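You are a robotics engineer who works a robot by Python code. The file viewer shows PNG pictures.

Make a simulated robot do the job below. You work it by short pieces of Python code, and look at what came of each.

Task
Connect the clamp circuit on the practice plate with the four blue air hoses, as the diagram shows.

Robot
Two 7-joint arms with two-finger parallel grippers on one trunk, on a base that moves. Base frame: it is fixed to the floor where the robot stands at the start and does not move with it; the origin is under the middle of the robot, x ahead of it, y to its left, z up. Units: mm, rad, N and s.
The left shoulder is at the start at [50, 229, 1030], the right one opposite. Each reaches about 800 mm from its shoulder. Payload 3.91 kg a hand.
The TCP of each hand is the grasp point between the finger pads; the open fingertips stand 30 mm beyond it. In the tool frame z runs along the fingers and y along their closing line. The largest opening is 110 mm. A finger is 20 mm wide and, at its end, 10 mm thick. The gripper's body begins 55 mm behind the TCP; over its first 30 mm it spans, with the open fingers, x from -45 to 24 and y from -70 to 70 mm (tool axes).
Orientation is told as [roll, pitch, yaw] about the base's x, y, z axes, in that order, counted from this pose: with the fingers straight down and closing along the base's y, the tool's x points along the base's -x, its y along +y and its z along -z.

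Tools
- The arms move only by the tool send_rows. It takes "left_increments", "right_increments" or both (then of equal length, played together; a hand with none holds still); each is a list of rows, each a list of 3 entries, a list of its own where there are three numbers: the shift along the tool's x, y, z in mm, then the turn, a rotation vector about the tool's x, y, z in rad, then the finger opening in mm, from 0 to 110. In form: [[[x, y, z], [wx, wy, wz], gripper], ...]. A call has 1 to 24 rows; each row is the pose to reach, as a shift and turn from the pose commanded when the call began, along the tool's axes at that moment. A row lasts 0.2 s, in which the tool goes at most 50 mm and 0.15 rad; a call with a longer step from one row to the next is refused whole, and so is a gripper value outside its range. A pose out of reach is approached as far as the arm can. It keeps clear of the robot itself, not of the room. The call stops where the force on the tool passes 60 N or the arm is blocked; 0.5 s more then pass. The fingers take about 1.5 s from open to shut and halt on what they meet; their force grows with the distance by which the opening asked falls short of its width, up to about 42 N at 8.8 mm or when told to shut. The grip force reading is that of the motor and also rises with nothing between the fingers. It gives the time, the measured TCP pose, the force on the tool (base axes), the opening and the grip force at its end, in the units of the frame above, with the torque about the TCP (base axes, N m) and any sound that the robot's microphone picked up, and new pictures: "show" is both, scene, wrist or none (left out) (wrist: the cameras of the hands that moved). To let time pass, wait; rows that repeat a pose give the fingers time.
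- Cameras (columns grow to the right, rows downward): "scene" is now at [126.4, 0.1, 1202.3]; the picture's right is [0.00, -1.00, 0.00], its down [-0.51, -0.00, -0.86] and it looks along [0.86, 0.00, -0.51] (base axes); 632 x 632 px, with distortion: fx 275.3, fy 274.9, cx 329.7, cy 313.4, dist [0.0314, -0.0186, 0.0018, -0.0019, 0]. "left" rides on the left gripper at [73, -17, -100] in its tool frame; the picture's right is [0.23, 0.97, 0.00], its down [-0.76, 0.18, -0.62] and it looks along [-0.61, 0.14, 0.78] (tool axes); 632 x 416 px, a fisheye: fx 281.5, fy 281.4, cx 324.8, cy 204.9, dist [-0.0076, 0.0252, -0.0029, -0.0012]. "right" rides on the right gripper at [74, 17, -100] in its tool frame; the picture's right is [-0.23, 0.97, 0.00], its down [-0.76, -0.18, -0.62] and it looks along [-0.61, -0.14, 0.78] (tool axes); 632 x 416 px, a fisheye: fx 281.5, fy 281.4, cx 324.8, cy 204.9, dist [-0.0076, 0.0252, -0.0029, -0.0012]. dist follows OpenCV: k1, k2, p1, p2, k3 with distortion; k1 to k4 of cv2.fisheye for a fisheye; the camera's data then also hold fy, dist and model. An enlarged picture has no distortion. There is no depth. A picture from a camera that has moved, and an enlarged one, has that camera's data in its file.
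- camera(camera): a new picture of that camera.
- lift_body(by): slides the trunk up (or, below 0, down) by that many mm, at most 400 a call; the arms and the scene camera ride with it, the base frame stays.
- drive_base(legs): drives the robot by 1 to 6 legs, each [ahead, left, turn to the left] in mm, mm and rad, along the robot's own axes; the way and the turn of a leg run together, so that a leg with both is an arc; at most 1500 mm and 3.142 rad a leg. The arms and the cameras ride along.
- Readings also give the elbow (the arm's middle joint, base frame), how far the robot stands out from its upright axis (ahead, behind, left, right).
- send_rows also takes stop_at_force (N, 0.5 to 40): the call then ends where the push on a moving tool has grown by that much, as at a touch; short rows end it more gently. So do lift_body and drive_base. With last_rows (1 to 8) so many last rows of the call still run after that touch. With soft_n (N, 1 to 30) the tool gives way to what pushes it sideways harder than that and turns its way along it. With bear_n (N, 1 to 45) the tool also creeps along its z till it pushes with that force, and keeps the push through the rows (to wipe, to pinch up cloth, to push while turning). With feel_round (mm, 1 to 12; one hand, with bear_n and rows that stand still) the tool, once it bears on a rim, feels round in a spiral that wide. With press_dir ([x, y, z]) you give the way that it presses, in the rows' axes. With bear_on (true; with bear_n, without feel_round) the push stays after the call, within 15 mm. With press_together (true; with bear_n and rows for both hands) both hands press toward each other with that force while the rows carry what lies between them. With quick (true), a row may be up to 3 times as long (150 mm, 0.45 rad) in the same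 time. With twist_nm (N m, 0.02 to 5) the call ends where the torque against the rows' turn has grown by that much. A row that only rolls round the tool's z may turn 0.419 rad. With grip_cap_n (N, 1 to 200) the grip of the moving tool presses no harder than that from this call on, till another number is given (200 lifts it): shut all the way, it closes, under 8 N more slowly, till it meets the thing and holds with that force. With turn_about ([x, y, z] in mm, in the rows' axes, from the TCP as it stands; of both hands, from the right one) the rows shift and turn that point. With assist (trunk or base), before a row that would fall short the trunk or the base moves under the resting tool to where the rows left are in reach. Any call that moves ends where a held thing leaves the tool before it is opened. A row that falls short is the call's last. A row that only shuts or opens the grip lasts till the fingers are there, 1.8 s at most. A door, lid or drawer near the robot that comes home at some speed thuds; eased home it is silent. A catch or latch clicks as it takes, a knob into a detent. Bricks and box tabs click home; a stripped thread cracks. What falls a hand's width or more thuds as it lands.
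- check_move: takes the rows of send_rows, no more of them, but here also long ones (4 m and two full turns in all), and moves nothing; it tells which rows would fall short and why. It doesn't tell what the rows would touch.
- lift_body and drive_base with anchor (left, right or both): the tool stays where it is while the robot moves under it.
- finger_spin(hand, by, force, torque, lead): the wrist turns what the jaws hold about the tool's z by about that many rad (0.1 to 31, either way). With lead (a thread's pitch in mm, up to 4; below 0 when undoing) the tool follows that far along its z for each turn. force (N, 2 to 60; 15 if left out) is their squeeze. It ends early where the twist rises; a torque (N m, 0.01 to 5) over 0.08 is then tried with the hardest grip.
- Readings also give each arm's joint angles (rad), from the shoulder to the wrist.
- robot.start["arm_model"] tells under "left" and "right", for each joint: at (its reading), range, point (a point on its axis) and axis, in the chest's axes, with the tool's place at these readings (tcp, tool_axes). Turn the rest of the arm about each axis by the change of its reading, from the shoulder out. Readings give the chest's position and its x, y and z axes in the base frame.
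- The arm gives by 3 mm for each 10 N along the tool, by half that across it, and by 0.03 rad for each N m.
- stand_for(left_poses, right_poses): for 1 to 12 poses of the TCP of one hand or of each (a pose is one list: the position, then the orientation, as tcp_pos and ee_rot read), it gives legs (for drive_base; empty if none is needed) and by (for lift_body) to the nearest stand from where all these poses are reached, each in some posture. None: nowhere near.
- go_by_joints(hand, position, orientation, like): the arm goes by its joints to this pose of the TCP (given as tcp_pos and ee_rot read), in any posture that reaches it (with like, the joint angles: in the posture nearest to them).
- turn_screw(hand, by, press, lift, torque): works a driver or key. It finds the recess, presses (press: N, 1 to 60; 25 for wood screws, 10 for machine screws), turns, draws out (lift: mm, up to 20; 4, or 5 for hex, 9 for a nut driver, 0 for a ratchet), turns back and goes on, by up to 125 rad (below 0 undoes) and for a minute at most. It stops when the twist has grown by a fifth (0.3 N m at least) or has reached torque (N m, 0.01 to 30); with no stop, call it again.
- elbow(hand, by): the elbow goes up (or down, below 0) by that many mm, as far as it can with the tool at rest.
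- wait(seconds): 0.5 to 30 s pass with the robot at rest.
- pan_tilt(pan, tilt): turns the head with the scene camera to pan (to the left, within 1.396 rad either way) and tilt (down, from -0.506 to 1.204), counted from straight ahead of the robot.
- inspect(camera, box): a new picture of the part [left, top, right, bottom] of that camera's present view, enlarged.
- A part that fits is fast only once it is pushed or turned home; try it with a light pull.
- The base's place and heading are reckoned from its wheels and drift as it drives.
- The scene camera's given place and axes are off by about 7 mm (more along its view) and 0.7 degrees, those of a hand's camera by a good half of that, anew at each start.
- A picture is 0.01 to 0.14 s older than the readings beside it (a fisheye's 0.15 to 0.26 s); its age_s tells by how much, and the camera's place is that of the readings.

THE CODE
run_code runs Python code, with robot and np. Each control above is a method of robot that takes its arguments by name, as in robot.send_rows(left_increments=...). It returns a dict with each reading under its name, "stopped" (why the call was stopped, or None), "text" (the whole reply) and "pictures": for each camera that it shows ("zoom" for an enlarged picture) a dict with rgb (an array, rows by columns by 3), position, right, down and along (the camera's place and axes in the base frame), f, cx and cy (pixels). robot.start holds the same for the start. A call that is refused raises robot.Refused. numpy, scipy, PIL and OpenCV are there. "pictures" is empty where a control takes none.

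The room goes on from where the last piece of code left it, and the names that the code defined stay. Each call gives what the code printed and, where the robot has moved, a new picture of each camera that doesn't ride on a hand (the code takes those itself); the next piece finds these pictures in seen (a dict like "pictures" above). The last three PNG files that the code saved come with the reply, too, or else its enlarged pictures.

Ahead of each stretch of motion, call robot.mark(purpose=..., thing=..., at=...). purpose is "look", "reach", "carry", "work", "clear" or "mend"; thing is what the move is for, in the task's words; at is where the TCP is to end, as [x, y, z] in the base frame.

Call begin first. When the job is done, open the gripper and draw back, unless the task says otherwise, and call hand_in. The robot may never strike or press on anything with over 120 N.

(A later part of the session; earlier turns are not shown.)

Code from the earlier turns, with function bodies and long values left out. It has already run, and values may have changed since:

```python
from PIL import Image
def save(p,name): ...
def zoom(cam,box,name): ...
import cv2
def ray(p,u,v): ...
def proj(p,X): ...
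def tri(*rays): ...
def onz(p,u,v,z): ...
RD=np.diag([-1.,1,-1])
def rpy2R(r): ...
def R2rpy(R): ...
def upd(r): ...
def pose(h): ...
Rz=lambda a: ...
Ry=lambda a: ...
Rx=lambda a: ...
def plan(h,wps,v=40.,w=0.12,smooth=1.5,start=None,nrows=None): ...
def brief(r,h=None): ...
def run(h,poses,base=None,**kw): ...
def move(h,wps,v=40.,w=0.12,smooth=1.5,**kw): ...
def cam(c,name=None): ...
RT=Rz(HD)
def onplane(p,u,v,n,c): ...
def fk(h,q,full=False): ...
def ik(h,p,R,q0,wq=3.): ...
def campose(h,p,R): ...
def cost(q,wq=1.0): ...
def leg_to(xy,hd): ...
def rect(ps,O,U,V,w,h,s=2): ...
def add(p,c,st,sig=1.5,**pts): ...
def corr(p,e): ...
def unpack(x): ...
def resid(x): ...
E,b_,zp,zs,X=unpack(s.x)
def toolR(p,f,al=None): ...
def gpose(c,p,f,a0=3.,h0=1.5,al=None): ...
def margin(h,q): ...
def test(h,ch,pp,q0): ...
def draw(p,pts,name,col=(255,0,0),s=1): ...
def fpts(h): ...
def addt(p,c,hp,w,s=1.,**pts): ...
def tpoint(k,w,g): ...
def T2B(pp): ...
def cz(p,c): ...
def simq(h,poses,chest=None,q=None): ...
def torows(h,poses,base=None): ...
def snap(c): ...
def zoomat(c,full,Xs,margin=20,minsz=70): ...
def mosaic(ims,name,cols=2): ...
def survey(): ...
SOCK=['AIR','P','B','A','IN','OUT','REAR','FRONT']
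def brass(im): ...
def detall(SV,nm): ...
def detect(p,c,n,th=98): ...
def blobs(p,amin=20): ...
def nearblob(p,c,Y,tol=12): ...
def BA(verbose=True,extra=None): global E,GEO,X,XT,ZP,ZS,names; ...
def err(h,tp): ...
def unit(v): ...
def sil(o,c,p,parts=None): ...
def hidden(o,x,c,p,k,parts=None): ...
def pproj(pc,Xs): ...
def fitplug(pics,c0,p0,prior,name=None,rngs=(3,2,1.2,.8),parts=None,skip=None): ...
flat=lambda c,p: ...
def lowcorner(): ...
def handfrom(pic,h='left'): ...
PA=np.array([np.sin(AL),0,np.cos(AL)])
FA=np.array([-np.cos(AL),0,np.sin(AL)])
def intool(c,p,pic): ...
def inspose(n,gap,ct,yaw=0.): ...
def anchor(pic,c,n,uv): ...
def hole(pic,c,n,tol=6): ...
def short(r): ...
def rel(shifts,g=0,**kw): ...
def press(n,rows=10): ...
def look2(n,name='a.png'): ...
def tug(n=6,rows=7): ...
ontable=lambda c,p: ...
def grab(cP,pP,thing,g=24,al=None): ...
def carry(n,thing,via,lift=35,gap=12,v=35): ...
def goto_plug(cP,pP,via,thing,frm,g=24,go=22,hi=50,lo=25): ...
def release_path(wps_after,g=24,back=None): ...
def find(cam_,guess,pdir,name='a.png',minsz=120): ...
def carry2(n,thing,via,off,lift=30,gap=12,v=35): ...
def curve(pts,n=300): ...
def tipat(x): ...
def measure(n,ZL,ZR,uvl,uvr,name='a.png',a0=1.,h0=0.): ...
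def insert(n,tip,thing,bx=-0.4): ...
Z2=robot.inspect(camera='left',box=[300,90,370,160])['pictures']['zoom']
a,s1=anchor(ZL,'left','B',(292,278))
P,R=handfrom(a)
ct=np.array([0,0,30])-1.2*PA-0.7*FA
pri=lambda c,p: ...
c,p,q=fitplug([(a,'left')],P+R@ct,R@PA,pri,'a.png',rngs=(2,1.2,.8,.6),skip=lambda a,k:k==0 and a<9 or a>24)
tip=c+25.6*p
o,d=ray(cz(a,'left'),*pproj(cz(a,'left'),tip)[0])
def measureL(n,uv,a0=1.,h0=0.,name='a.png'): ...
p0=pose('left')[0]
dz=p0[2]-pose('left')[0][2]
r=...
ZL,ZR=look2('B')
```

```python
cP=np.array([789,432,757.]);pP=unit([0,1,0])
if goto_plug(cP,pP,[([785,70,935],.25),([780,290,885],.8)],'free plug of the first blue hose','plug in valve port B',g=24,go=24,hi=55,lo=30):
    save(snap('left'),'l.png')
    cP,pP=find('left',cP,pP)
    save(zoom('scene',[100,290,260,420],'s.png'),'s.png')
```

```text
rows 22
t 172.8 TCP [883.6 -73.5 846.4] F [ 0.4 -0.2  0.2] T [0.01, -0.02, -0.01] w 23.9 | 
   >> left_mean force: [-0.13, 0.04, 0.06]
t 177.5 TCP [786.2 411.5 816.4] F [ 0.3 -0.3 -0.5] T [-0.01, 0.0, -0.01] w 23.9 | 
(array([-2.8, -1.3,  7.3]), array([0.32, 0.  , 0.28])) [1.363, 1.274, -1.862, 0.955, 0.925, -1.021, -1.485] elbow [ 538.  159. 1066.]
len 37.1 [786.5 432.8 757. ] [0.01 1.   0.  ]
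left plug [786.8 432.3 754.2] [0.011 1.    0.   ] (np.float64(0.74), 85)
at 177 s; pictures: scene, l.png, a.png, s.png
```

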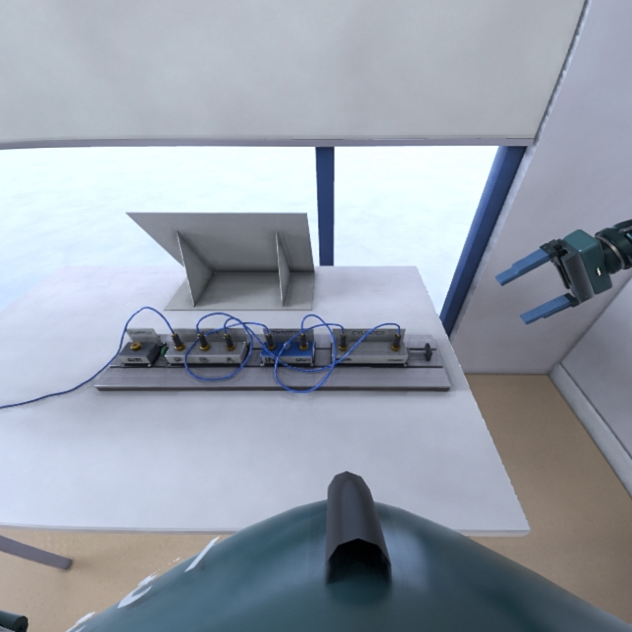

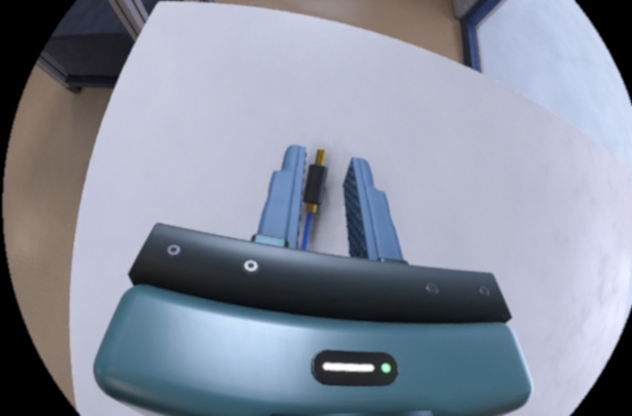

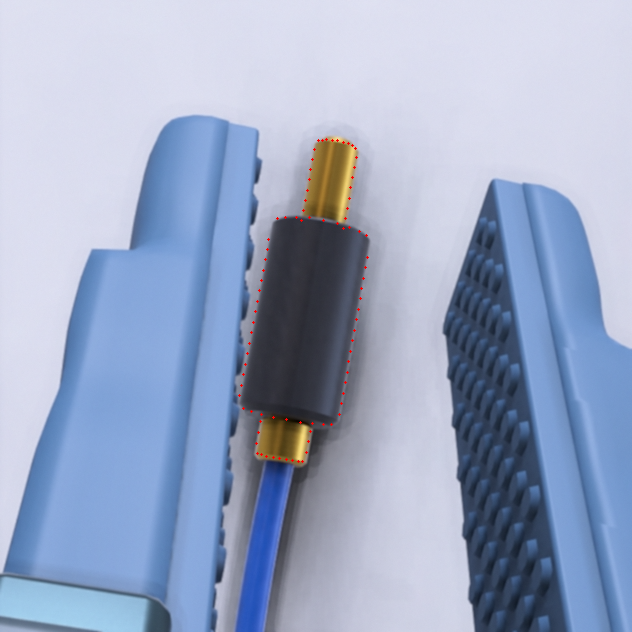

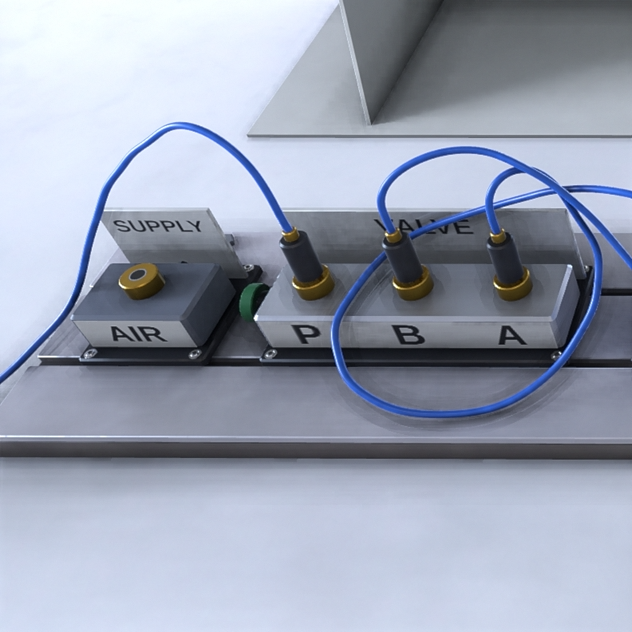

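```python
cP[2]=756.4
if grab(cP,pP,'free plug of the first blue hose',g=24):
    if carry('AIR','first blue hose to supply port AIR',[([765,345,860],.28),([760,190,895],.68),([805,82,900],.95)],v=40):
        save(snap('left'),'l.png')
        ZL=robot.inspect(camera='left',box=[275,75,405,205])['pictures']['zoom'];ZR=zoomat('right',snap('right'),[X['AIR']+[0,0,25]],minsz=42);mosaic([ZL,ZR],'a.png')
        print(hole(ZL,'left','AIR'),hole(ZR,'right','AIR'),proj(cz(ZR,'right'),X['AIR']))
```

```text
t 179.9 TCP [786.2 409.5 777.4] F [0.3 1.2 2.1] T [0.08, 0.04, -0.02] w 23.9 | 
t 180.7 TCP [786.2 409.1 777.5] F [-0.   0.3  3.2] T [0.0, 0.06, 0.01] w 12.2 | 
   >> left_mean force: [-0.16, 0.39, 2.35]
a0 0.2 h0 -0.8 y 0.9 tilt 0.0 yaw -1.3 (np.float64(0.8), 50)
rows 22
t 185.6 TCP [888.5  75.6 866.7] F [-0.  -0.2  0. ] T [-0.01, 0.05, -0.01] w 12.2 | 
(array([ 3.7,  0.6, -1.9]), array([ 0.2 , -0.26,  0.27])) [1.522, 1.463, -1.84, 1.88, 0.908, -0.606, 0.791]
[287.798 201.607] None [191.101 369.442]
at 186 s; pictures: scene, g.png, l.png, a.png
```

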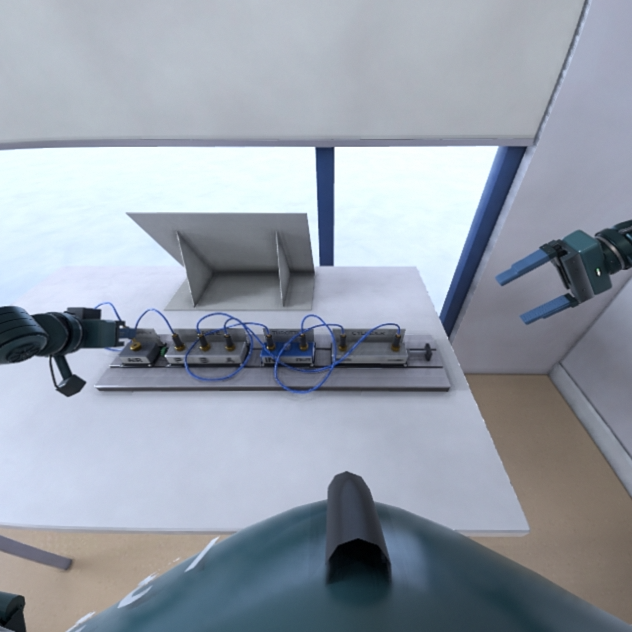

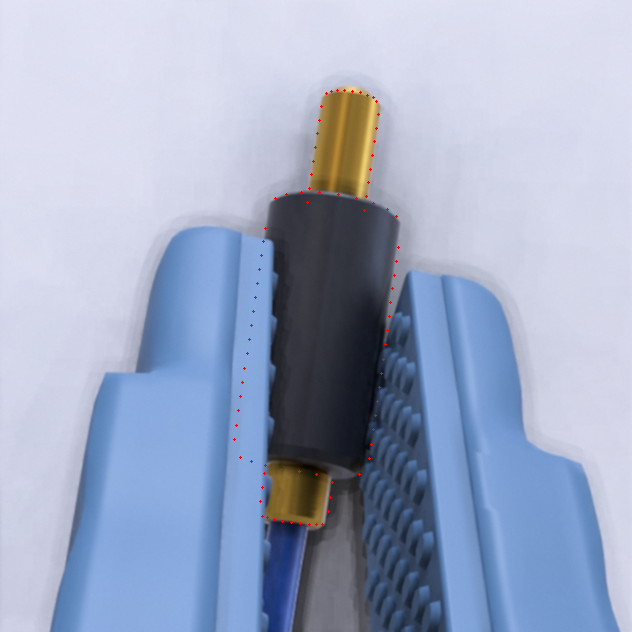

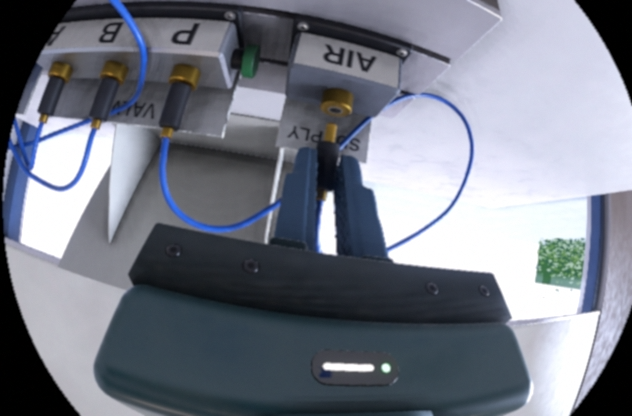

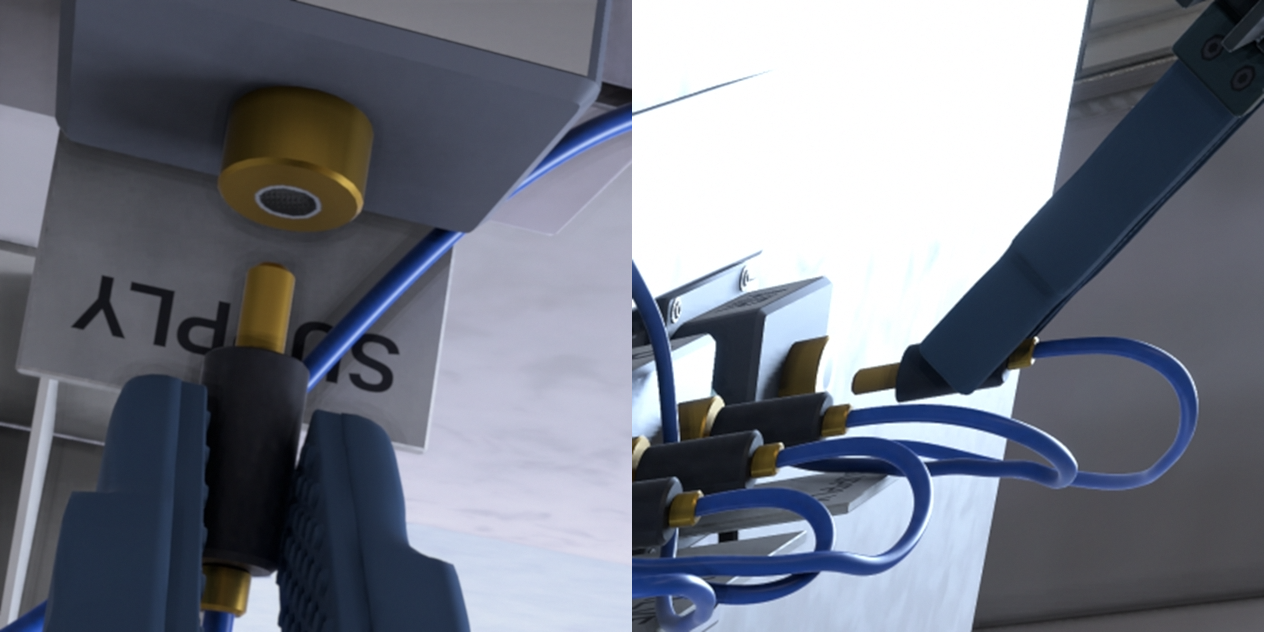

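```python
draw(cz(ZR,'right'),[X['AIR']+RT@np.array([9.3*np.cos(t),9.3*np.sin(t),z]) for t in np.arange(0,6.28,.52) for z in(0,-9)]+[X['AIR']],'b.png',s=1.5)
tipL=measureL('AIR',(288.3,201.7),a0=.2,h0=-.8)
c,p,tip=measure('AIR',ZL,ZR,(288.3,201.7),(194,371),a0=.2,h0=-.8)
```

```text
shift [ 1.  -1.   1.7] tip-hole [ 2.33 -0.29  9.23] (np.float64(0.87), 53) a0 0.2 h0 -0.8 y 0.9 tilt -0.0 yaw -0.2
shifts [ 1.  -1.   1.7] [-0.5 -0.2 -0.8]
tip-hole [ 4.32 -0.08  8.56] dir deg [ 0.7 -0.1] (np.float64(0.76), 93) a0 -0.5 h0 1.0 y 1.1 tilt -0.5 yaw -0.2
at 186 s; pictures: b.png, a.png
```

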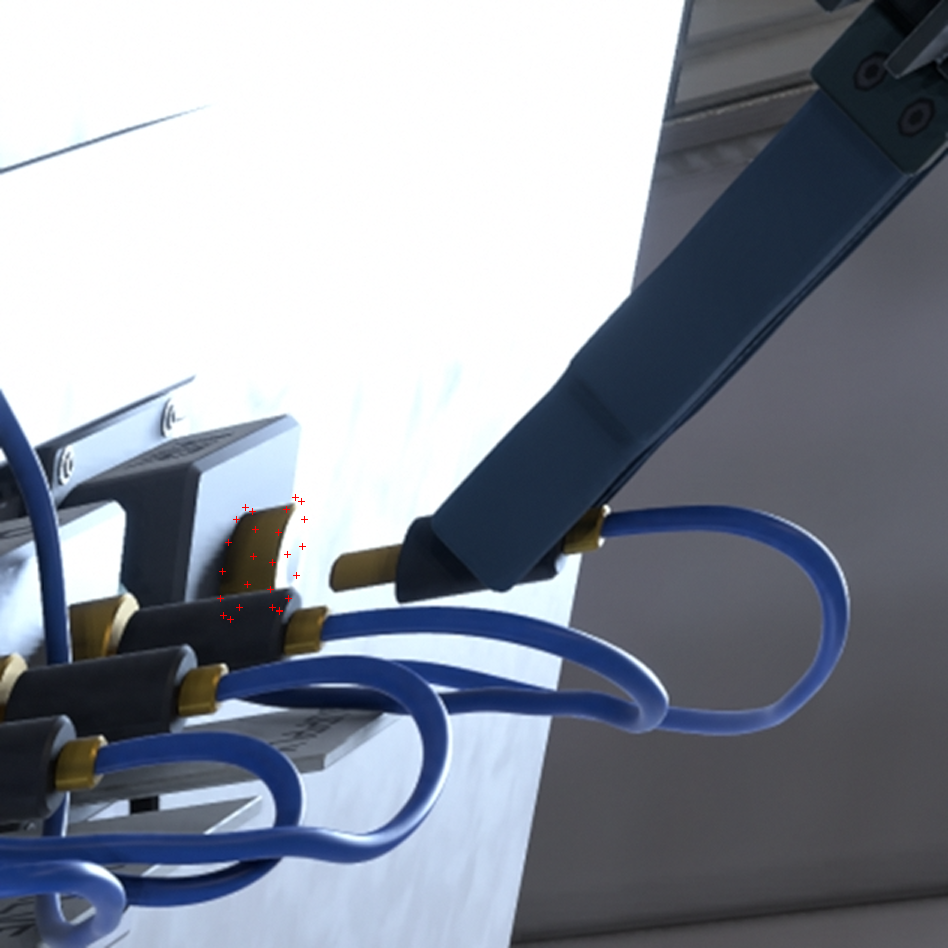

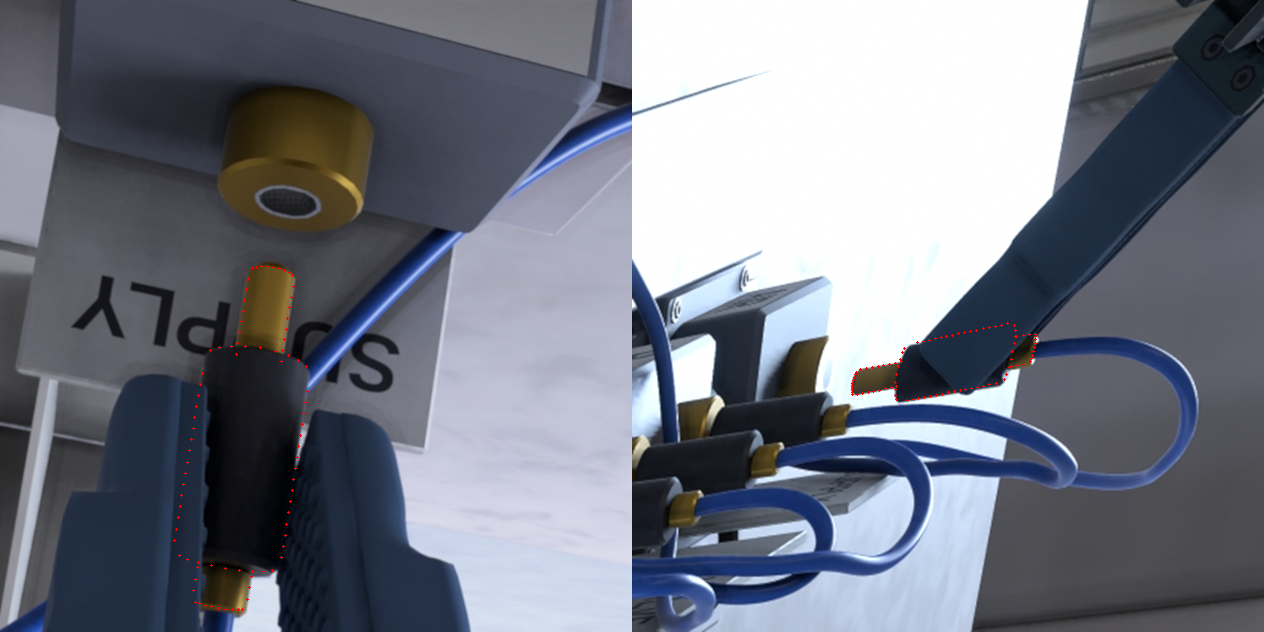

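```python
robot.mark(purpose='carry',thing='first blue hose to supply port AIR',at=(pose('left')[0]+RT@np.array([-3.4,.2,-6])).tolist())
r=rel([[-2,.1,-2],[-3.4,.2,-4.5],[-3.4,.2,-6]]);short(r)
ZL=robot.inspect(camera='left',box=[275,75,405,205])['pictures']['zoom'];ZR=zoomat('right',snap('right'),[X['AIR']+[0,0,25]],minsz=42)
draw(cz(ZR,'right'),[X['AIR']+RT@np.array([9.3*np.cos(t),9.3*np.sin(t),z]) for t in np.arange(0,6.28,.52) for z in(0,-9)]+[X['AIR']],'b.png',s=1.5)
save(ZL,'a.png');print(hole(ZL,'left','AIR'),proj(cz(ZR,'right'),X['AIR']))
```

```text
t 186.4 TCP [882.5  77.2 862.1] F [ 0.8 -0.1 -0.6] T [0.01, 0.02, 0.01] w 12.2 | 
[264.916 237.121] [190.843 370.233]
at 186 s; pictures: scene, b.png, a.png
```

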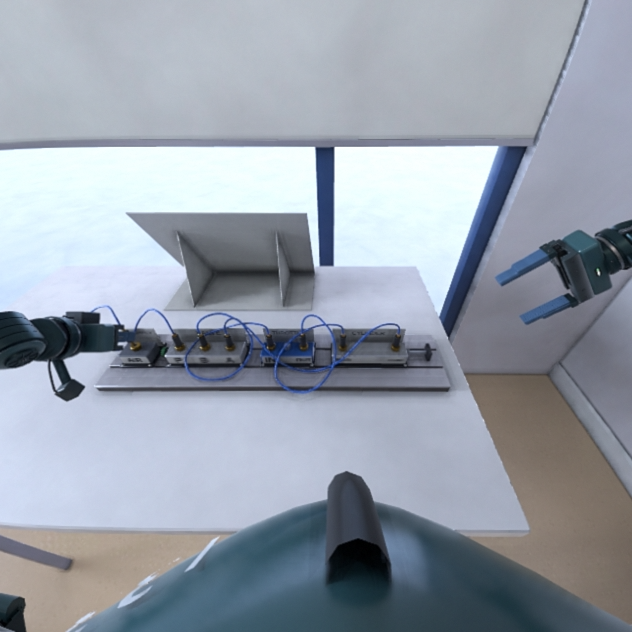

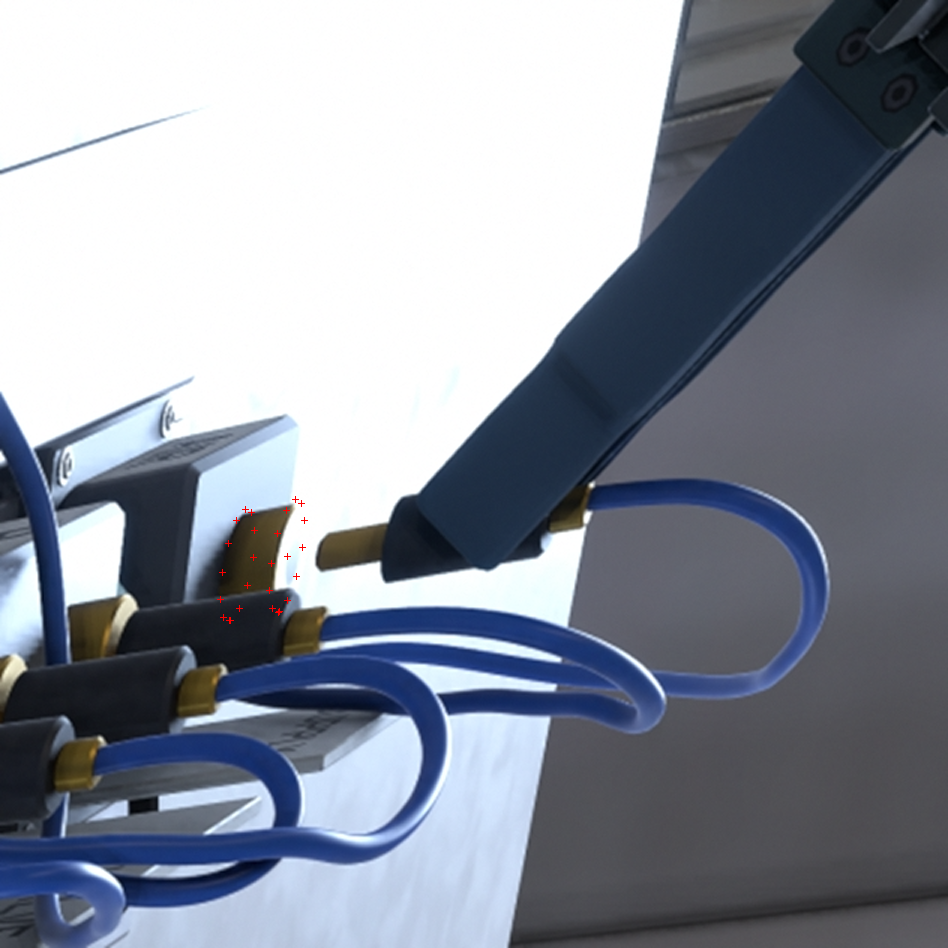

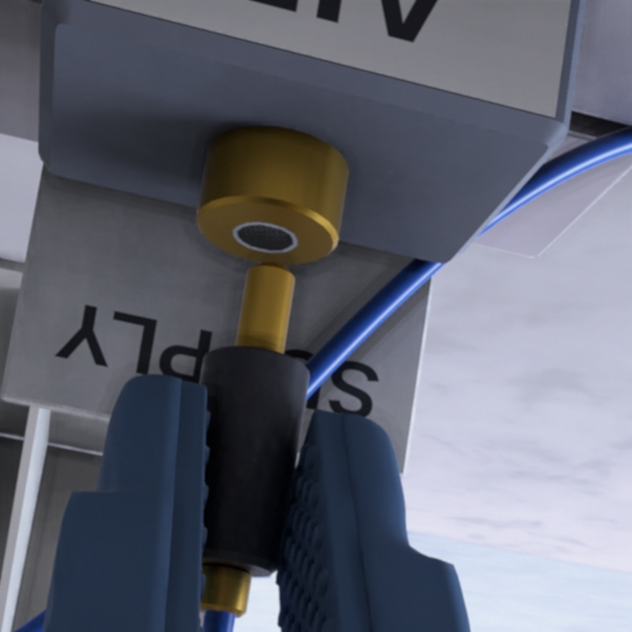

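```python
tipL=measureL('AIR',(265.4,237.2),a0=.2,h0=-.8)
c,p,tip=measure('AIR',ZL,ZR,(265.4,237.2),(194,374),a0=.2,h0=-.8,name='m.png')
tip=(tip*2+tipL)/3
d=-(RT.T@(tip-X['AIR']));gap=-d[2];print(d)
p0=pose('left')[0]
robot.mark(purpose='work',thing='first blue hose into supply port AIR',at=(p0+RT@d-[0,0,11]).tolist())
r=rel([[d[0],d[1],z] for z in [-gap*.25,-gap*.55,-gap+.8]+[-gap-x for x in(.5,2,3.5,5,6.5,7.5)]],stop_at_force=12);short(r)
depth=p0[2]-pose('left')[0][2]-gap;print('depth',depth)
if depth>2.3:
    r=press(28,9);zA=pose('left')[0][2]
    if 'snap' in r['text']:
        r=tug();print('rise',round(pose('left')[0][2]-zA,1))
ZL,ZR=look2('AIR')
save(snap('left'),'l.png')
```

```text
shift [ 0.8 -0.9  1.4] tip-hole [-1.93  1.39  5.72] (np.float64(0.92), 53) a0 0.1 h0 -0.8 y 0.8 tilt -0.0 yaw -0.2
shifts [ 0.8 -0.9  1.4] [-1.1 -0.1 -1. ]
tip-hole [-0.36  1.57  5.03] dir deg [-0.5 -0.1] (np.float64(0.82), 101) a0 -0.6 h0 1.1 y 1.1 tilt 0.8 yaw -0.3
[ 0.881 -1.51  -5.262]
t 188.5 TCP [883.1  75.4 852.5] F [-2.1  2.4  5.2] T [0.13, -0.03, 0.06] w 12.2 | 
depth 4.338245743893708
t 190.4 TCP [883.5  75.1 845.8] F [-6.9  3.6 27.6] T [0.18, -0.29, 0.09] w 12.2 | 
   >> left_mean force: [-5.33, 2.18, 20.87]
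   >> heard: snap
t 192.0 TCP [885.5  76.  847.6] F [ 3.   0.7 -6.5] T [0.02, 0.0, 0.0] w 12.2 | 
   >> left_mean force: [0.34, 1.8, 1.93]
rise 1.8
at 192 s; pictures: scene, m.png, a.png, l.png
```

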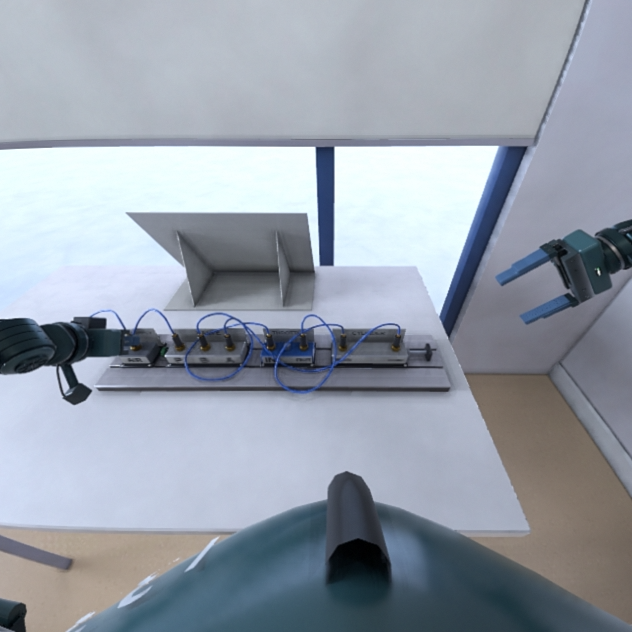

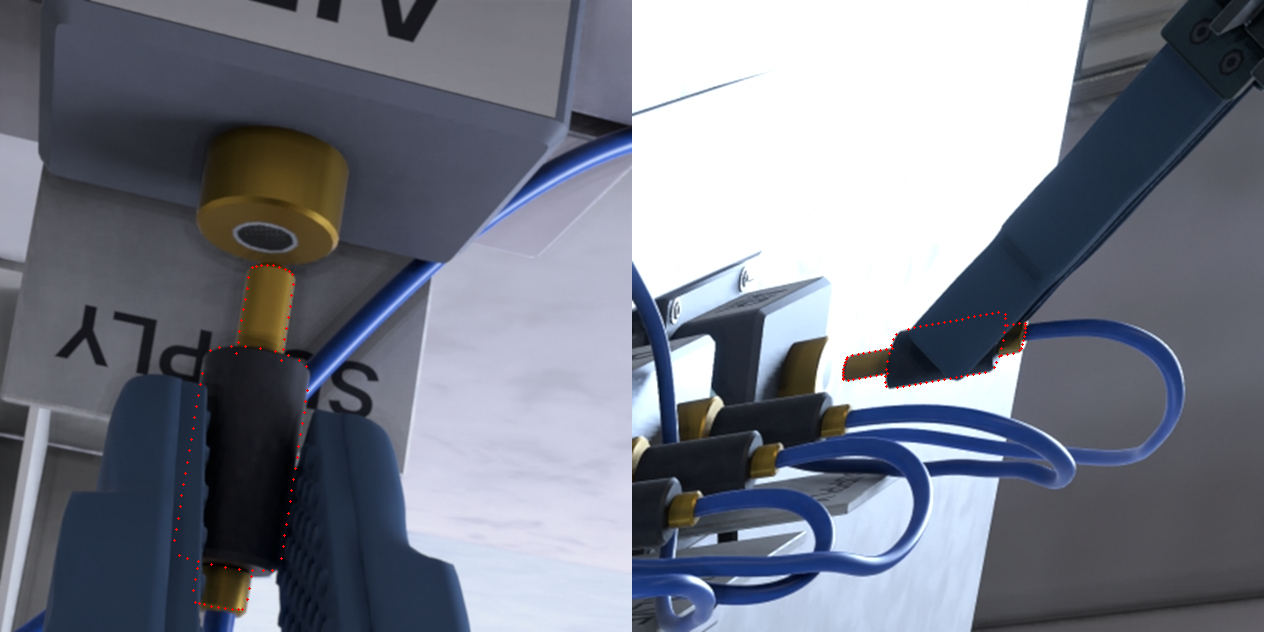

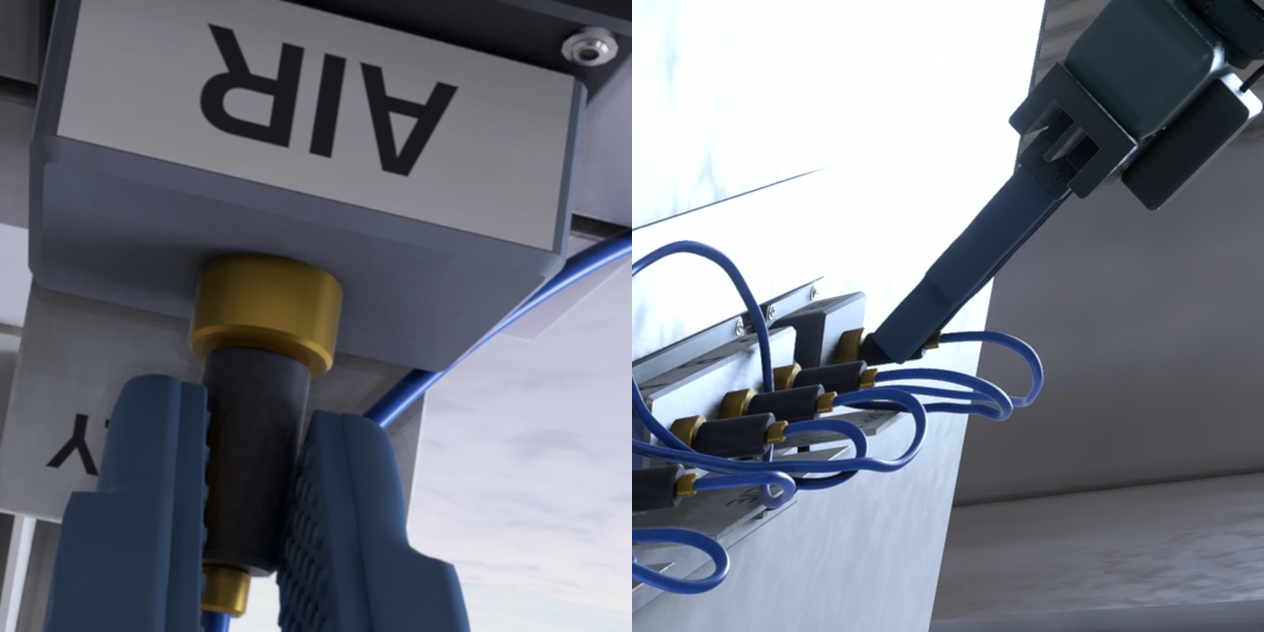

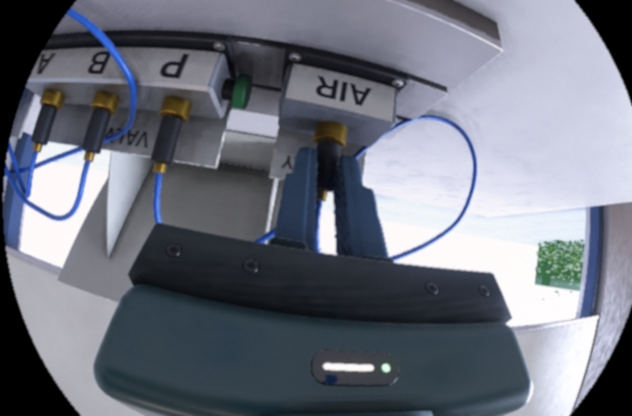

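```python
p0,R0_=pose('left')
endp=RT@np.array([740,110,1010.])
pl=release_path([(endp,RT@Ry(np.radians(-30))@RD,80)],g=24)
ck=robot.check_move(left_increments=torows('left',pl));print(ck['text'])
robot.mark(purpose='clear',thing='plug in supply port AIR',at=endp.tolist())
r=run('left',pl);short(r)
A_=zoom('scene',[85,270,265,420],'x.png');B_=zoom('scene',[245,280,425,420],'x.png');mosaic([A_,B_],'a.png')
Rf=snap('right');Lf=snap('left')
mosaic([zoomat('right',Rf,[X['FRONT']+[0,0,15],X['IN']+[0,0,15]],minsz=70),zoomat('left',Lf,[X['AIR']+[0,0,15],X['A']+[0,0,15]],margin=40)],'b.png')
```

```text
every row is in reach
t 195.3 TCP [ 737.8  109.1 1014.2] F [ 0.2 -0.1 -0.2] T [-0.01, 0.01, 0.0] w 79.9 |
at 195 s; pictures: scene, x.png, a.png, b.png
```

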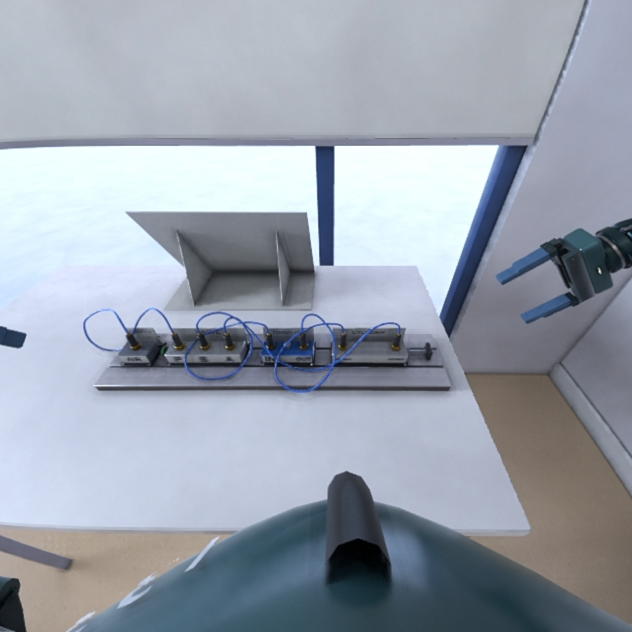

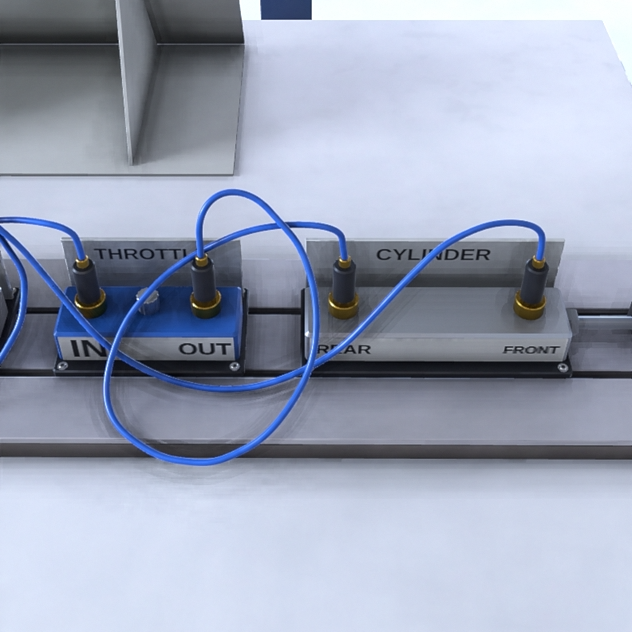

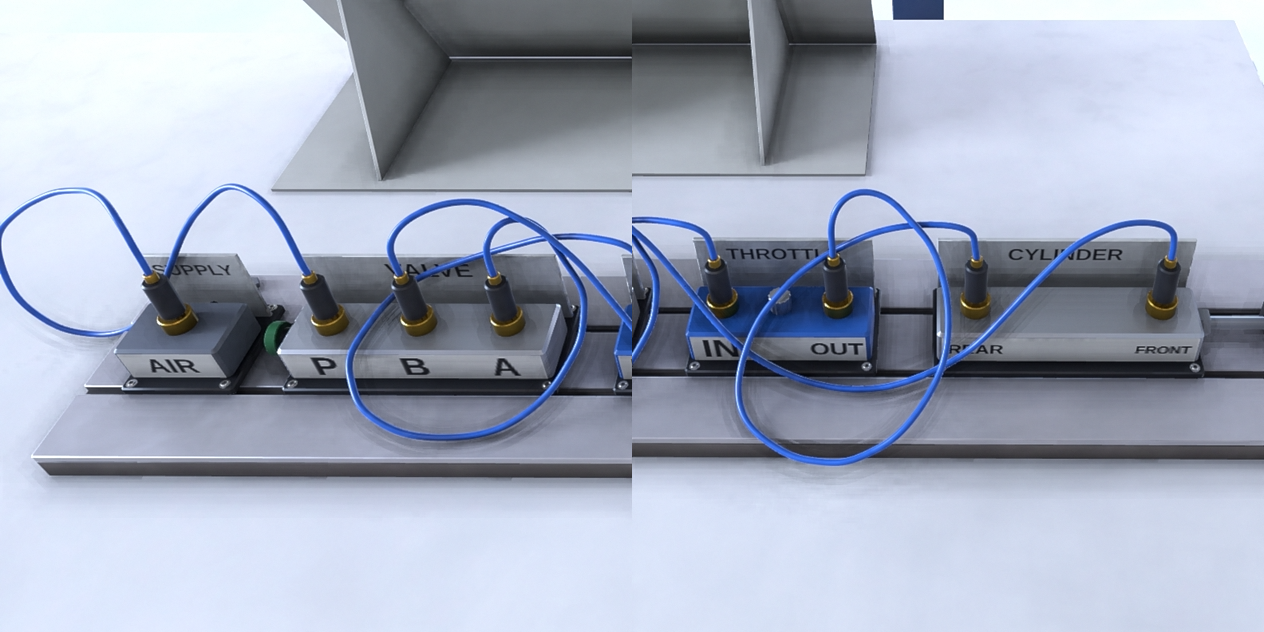

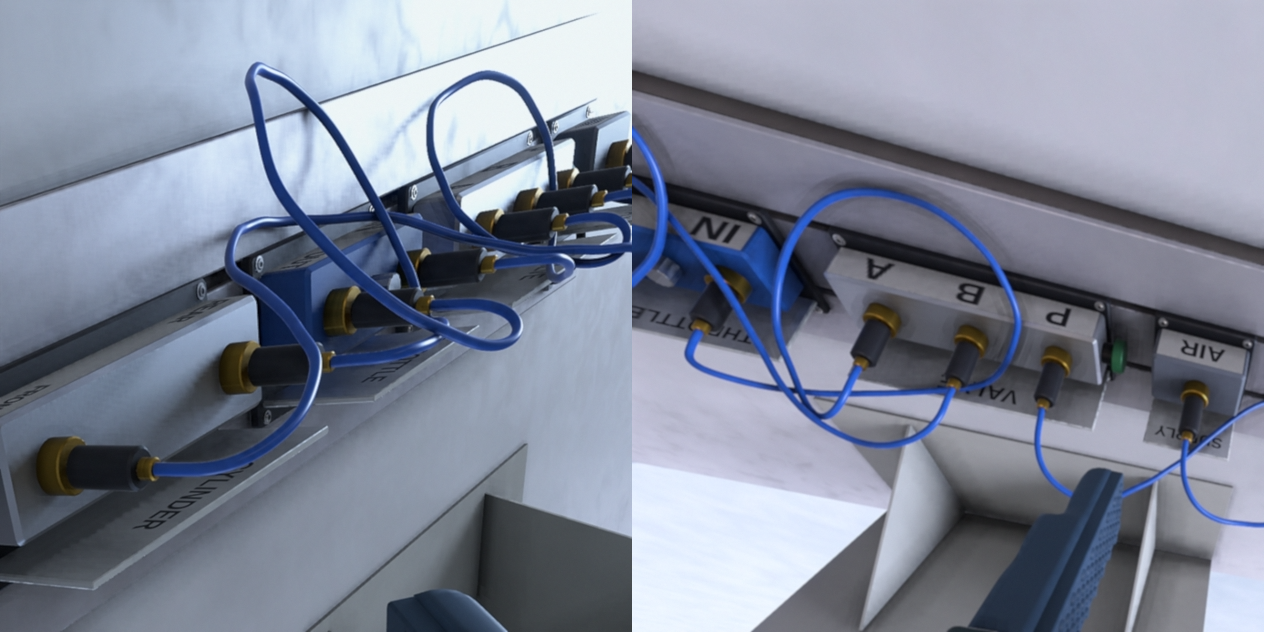

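```python
ims=[]
for n in SOCK:
    cn='left' if n in('AIR','P','B','A') else 'right'
    z=zoomat(cn,Lf if cn=='left' else Rf,[X[n]+[0,0,10]],minsz=62 if cn=='left' else 44,margin=10)
    ims.append(cv2.resize(z['rgb'],(316,316),interpolation=cv2.INTER_AREA))
mosaic(ims,'a.png',4)
```

```text
at 195 s; pictures: a.png
```

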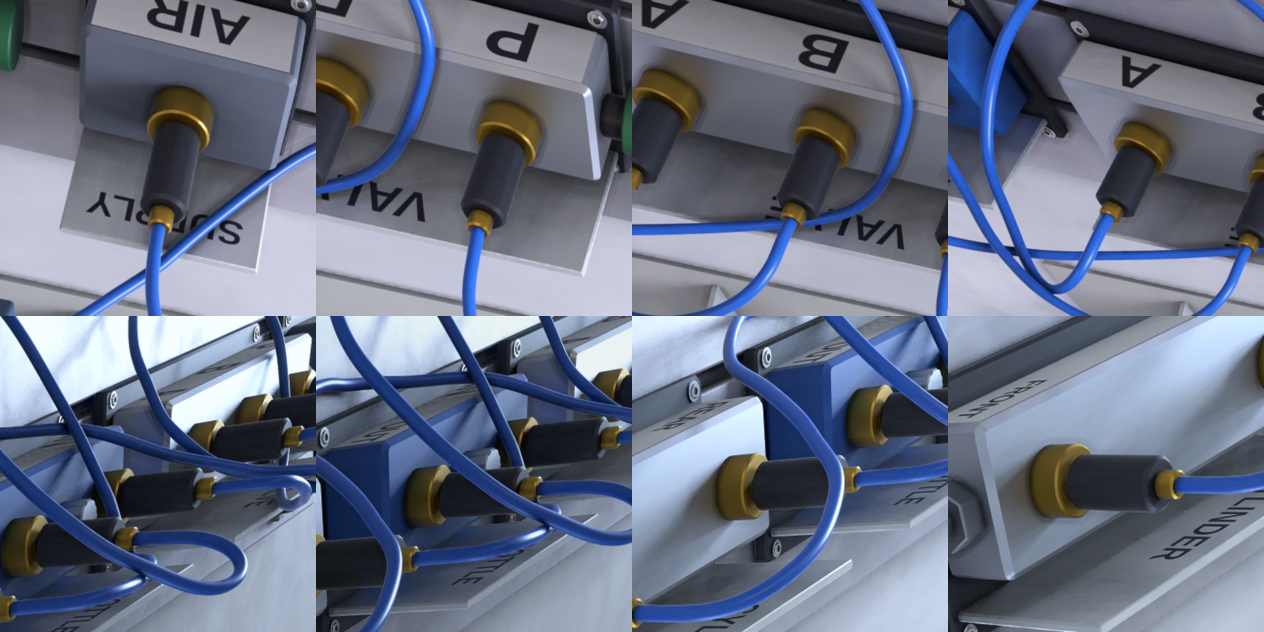

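Request:
hand_in()

```text
Handed in.
```

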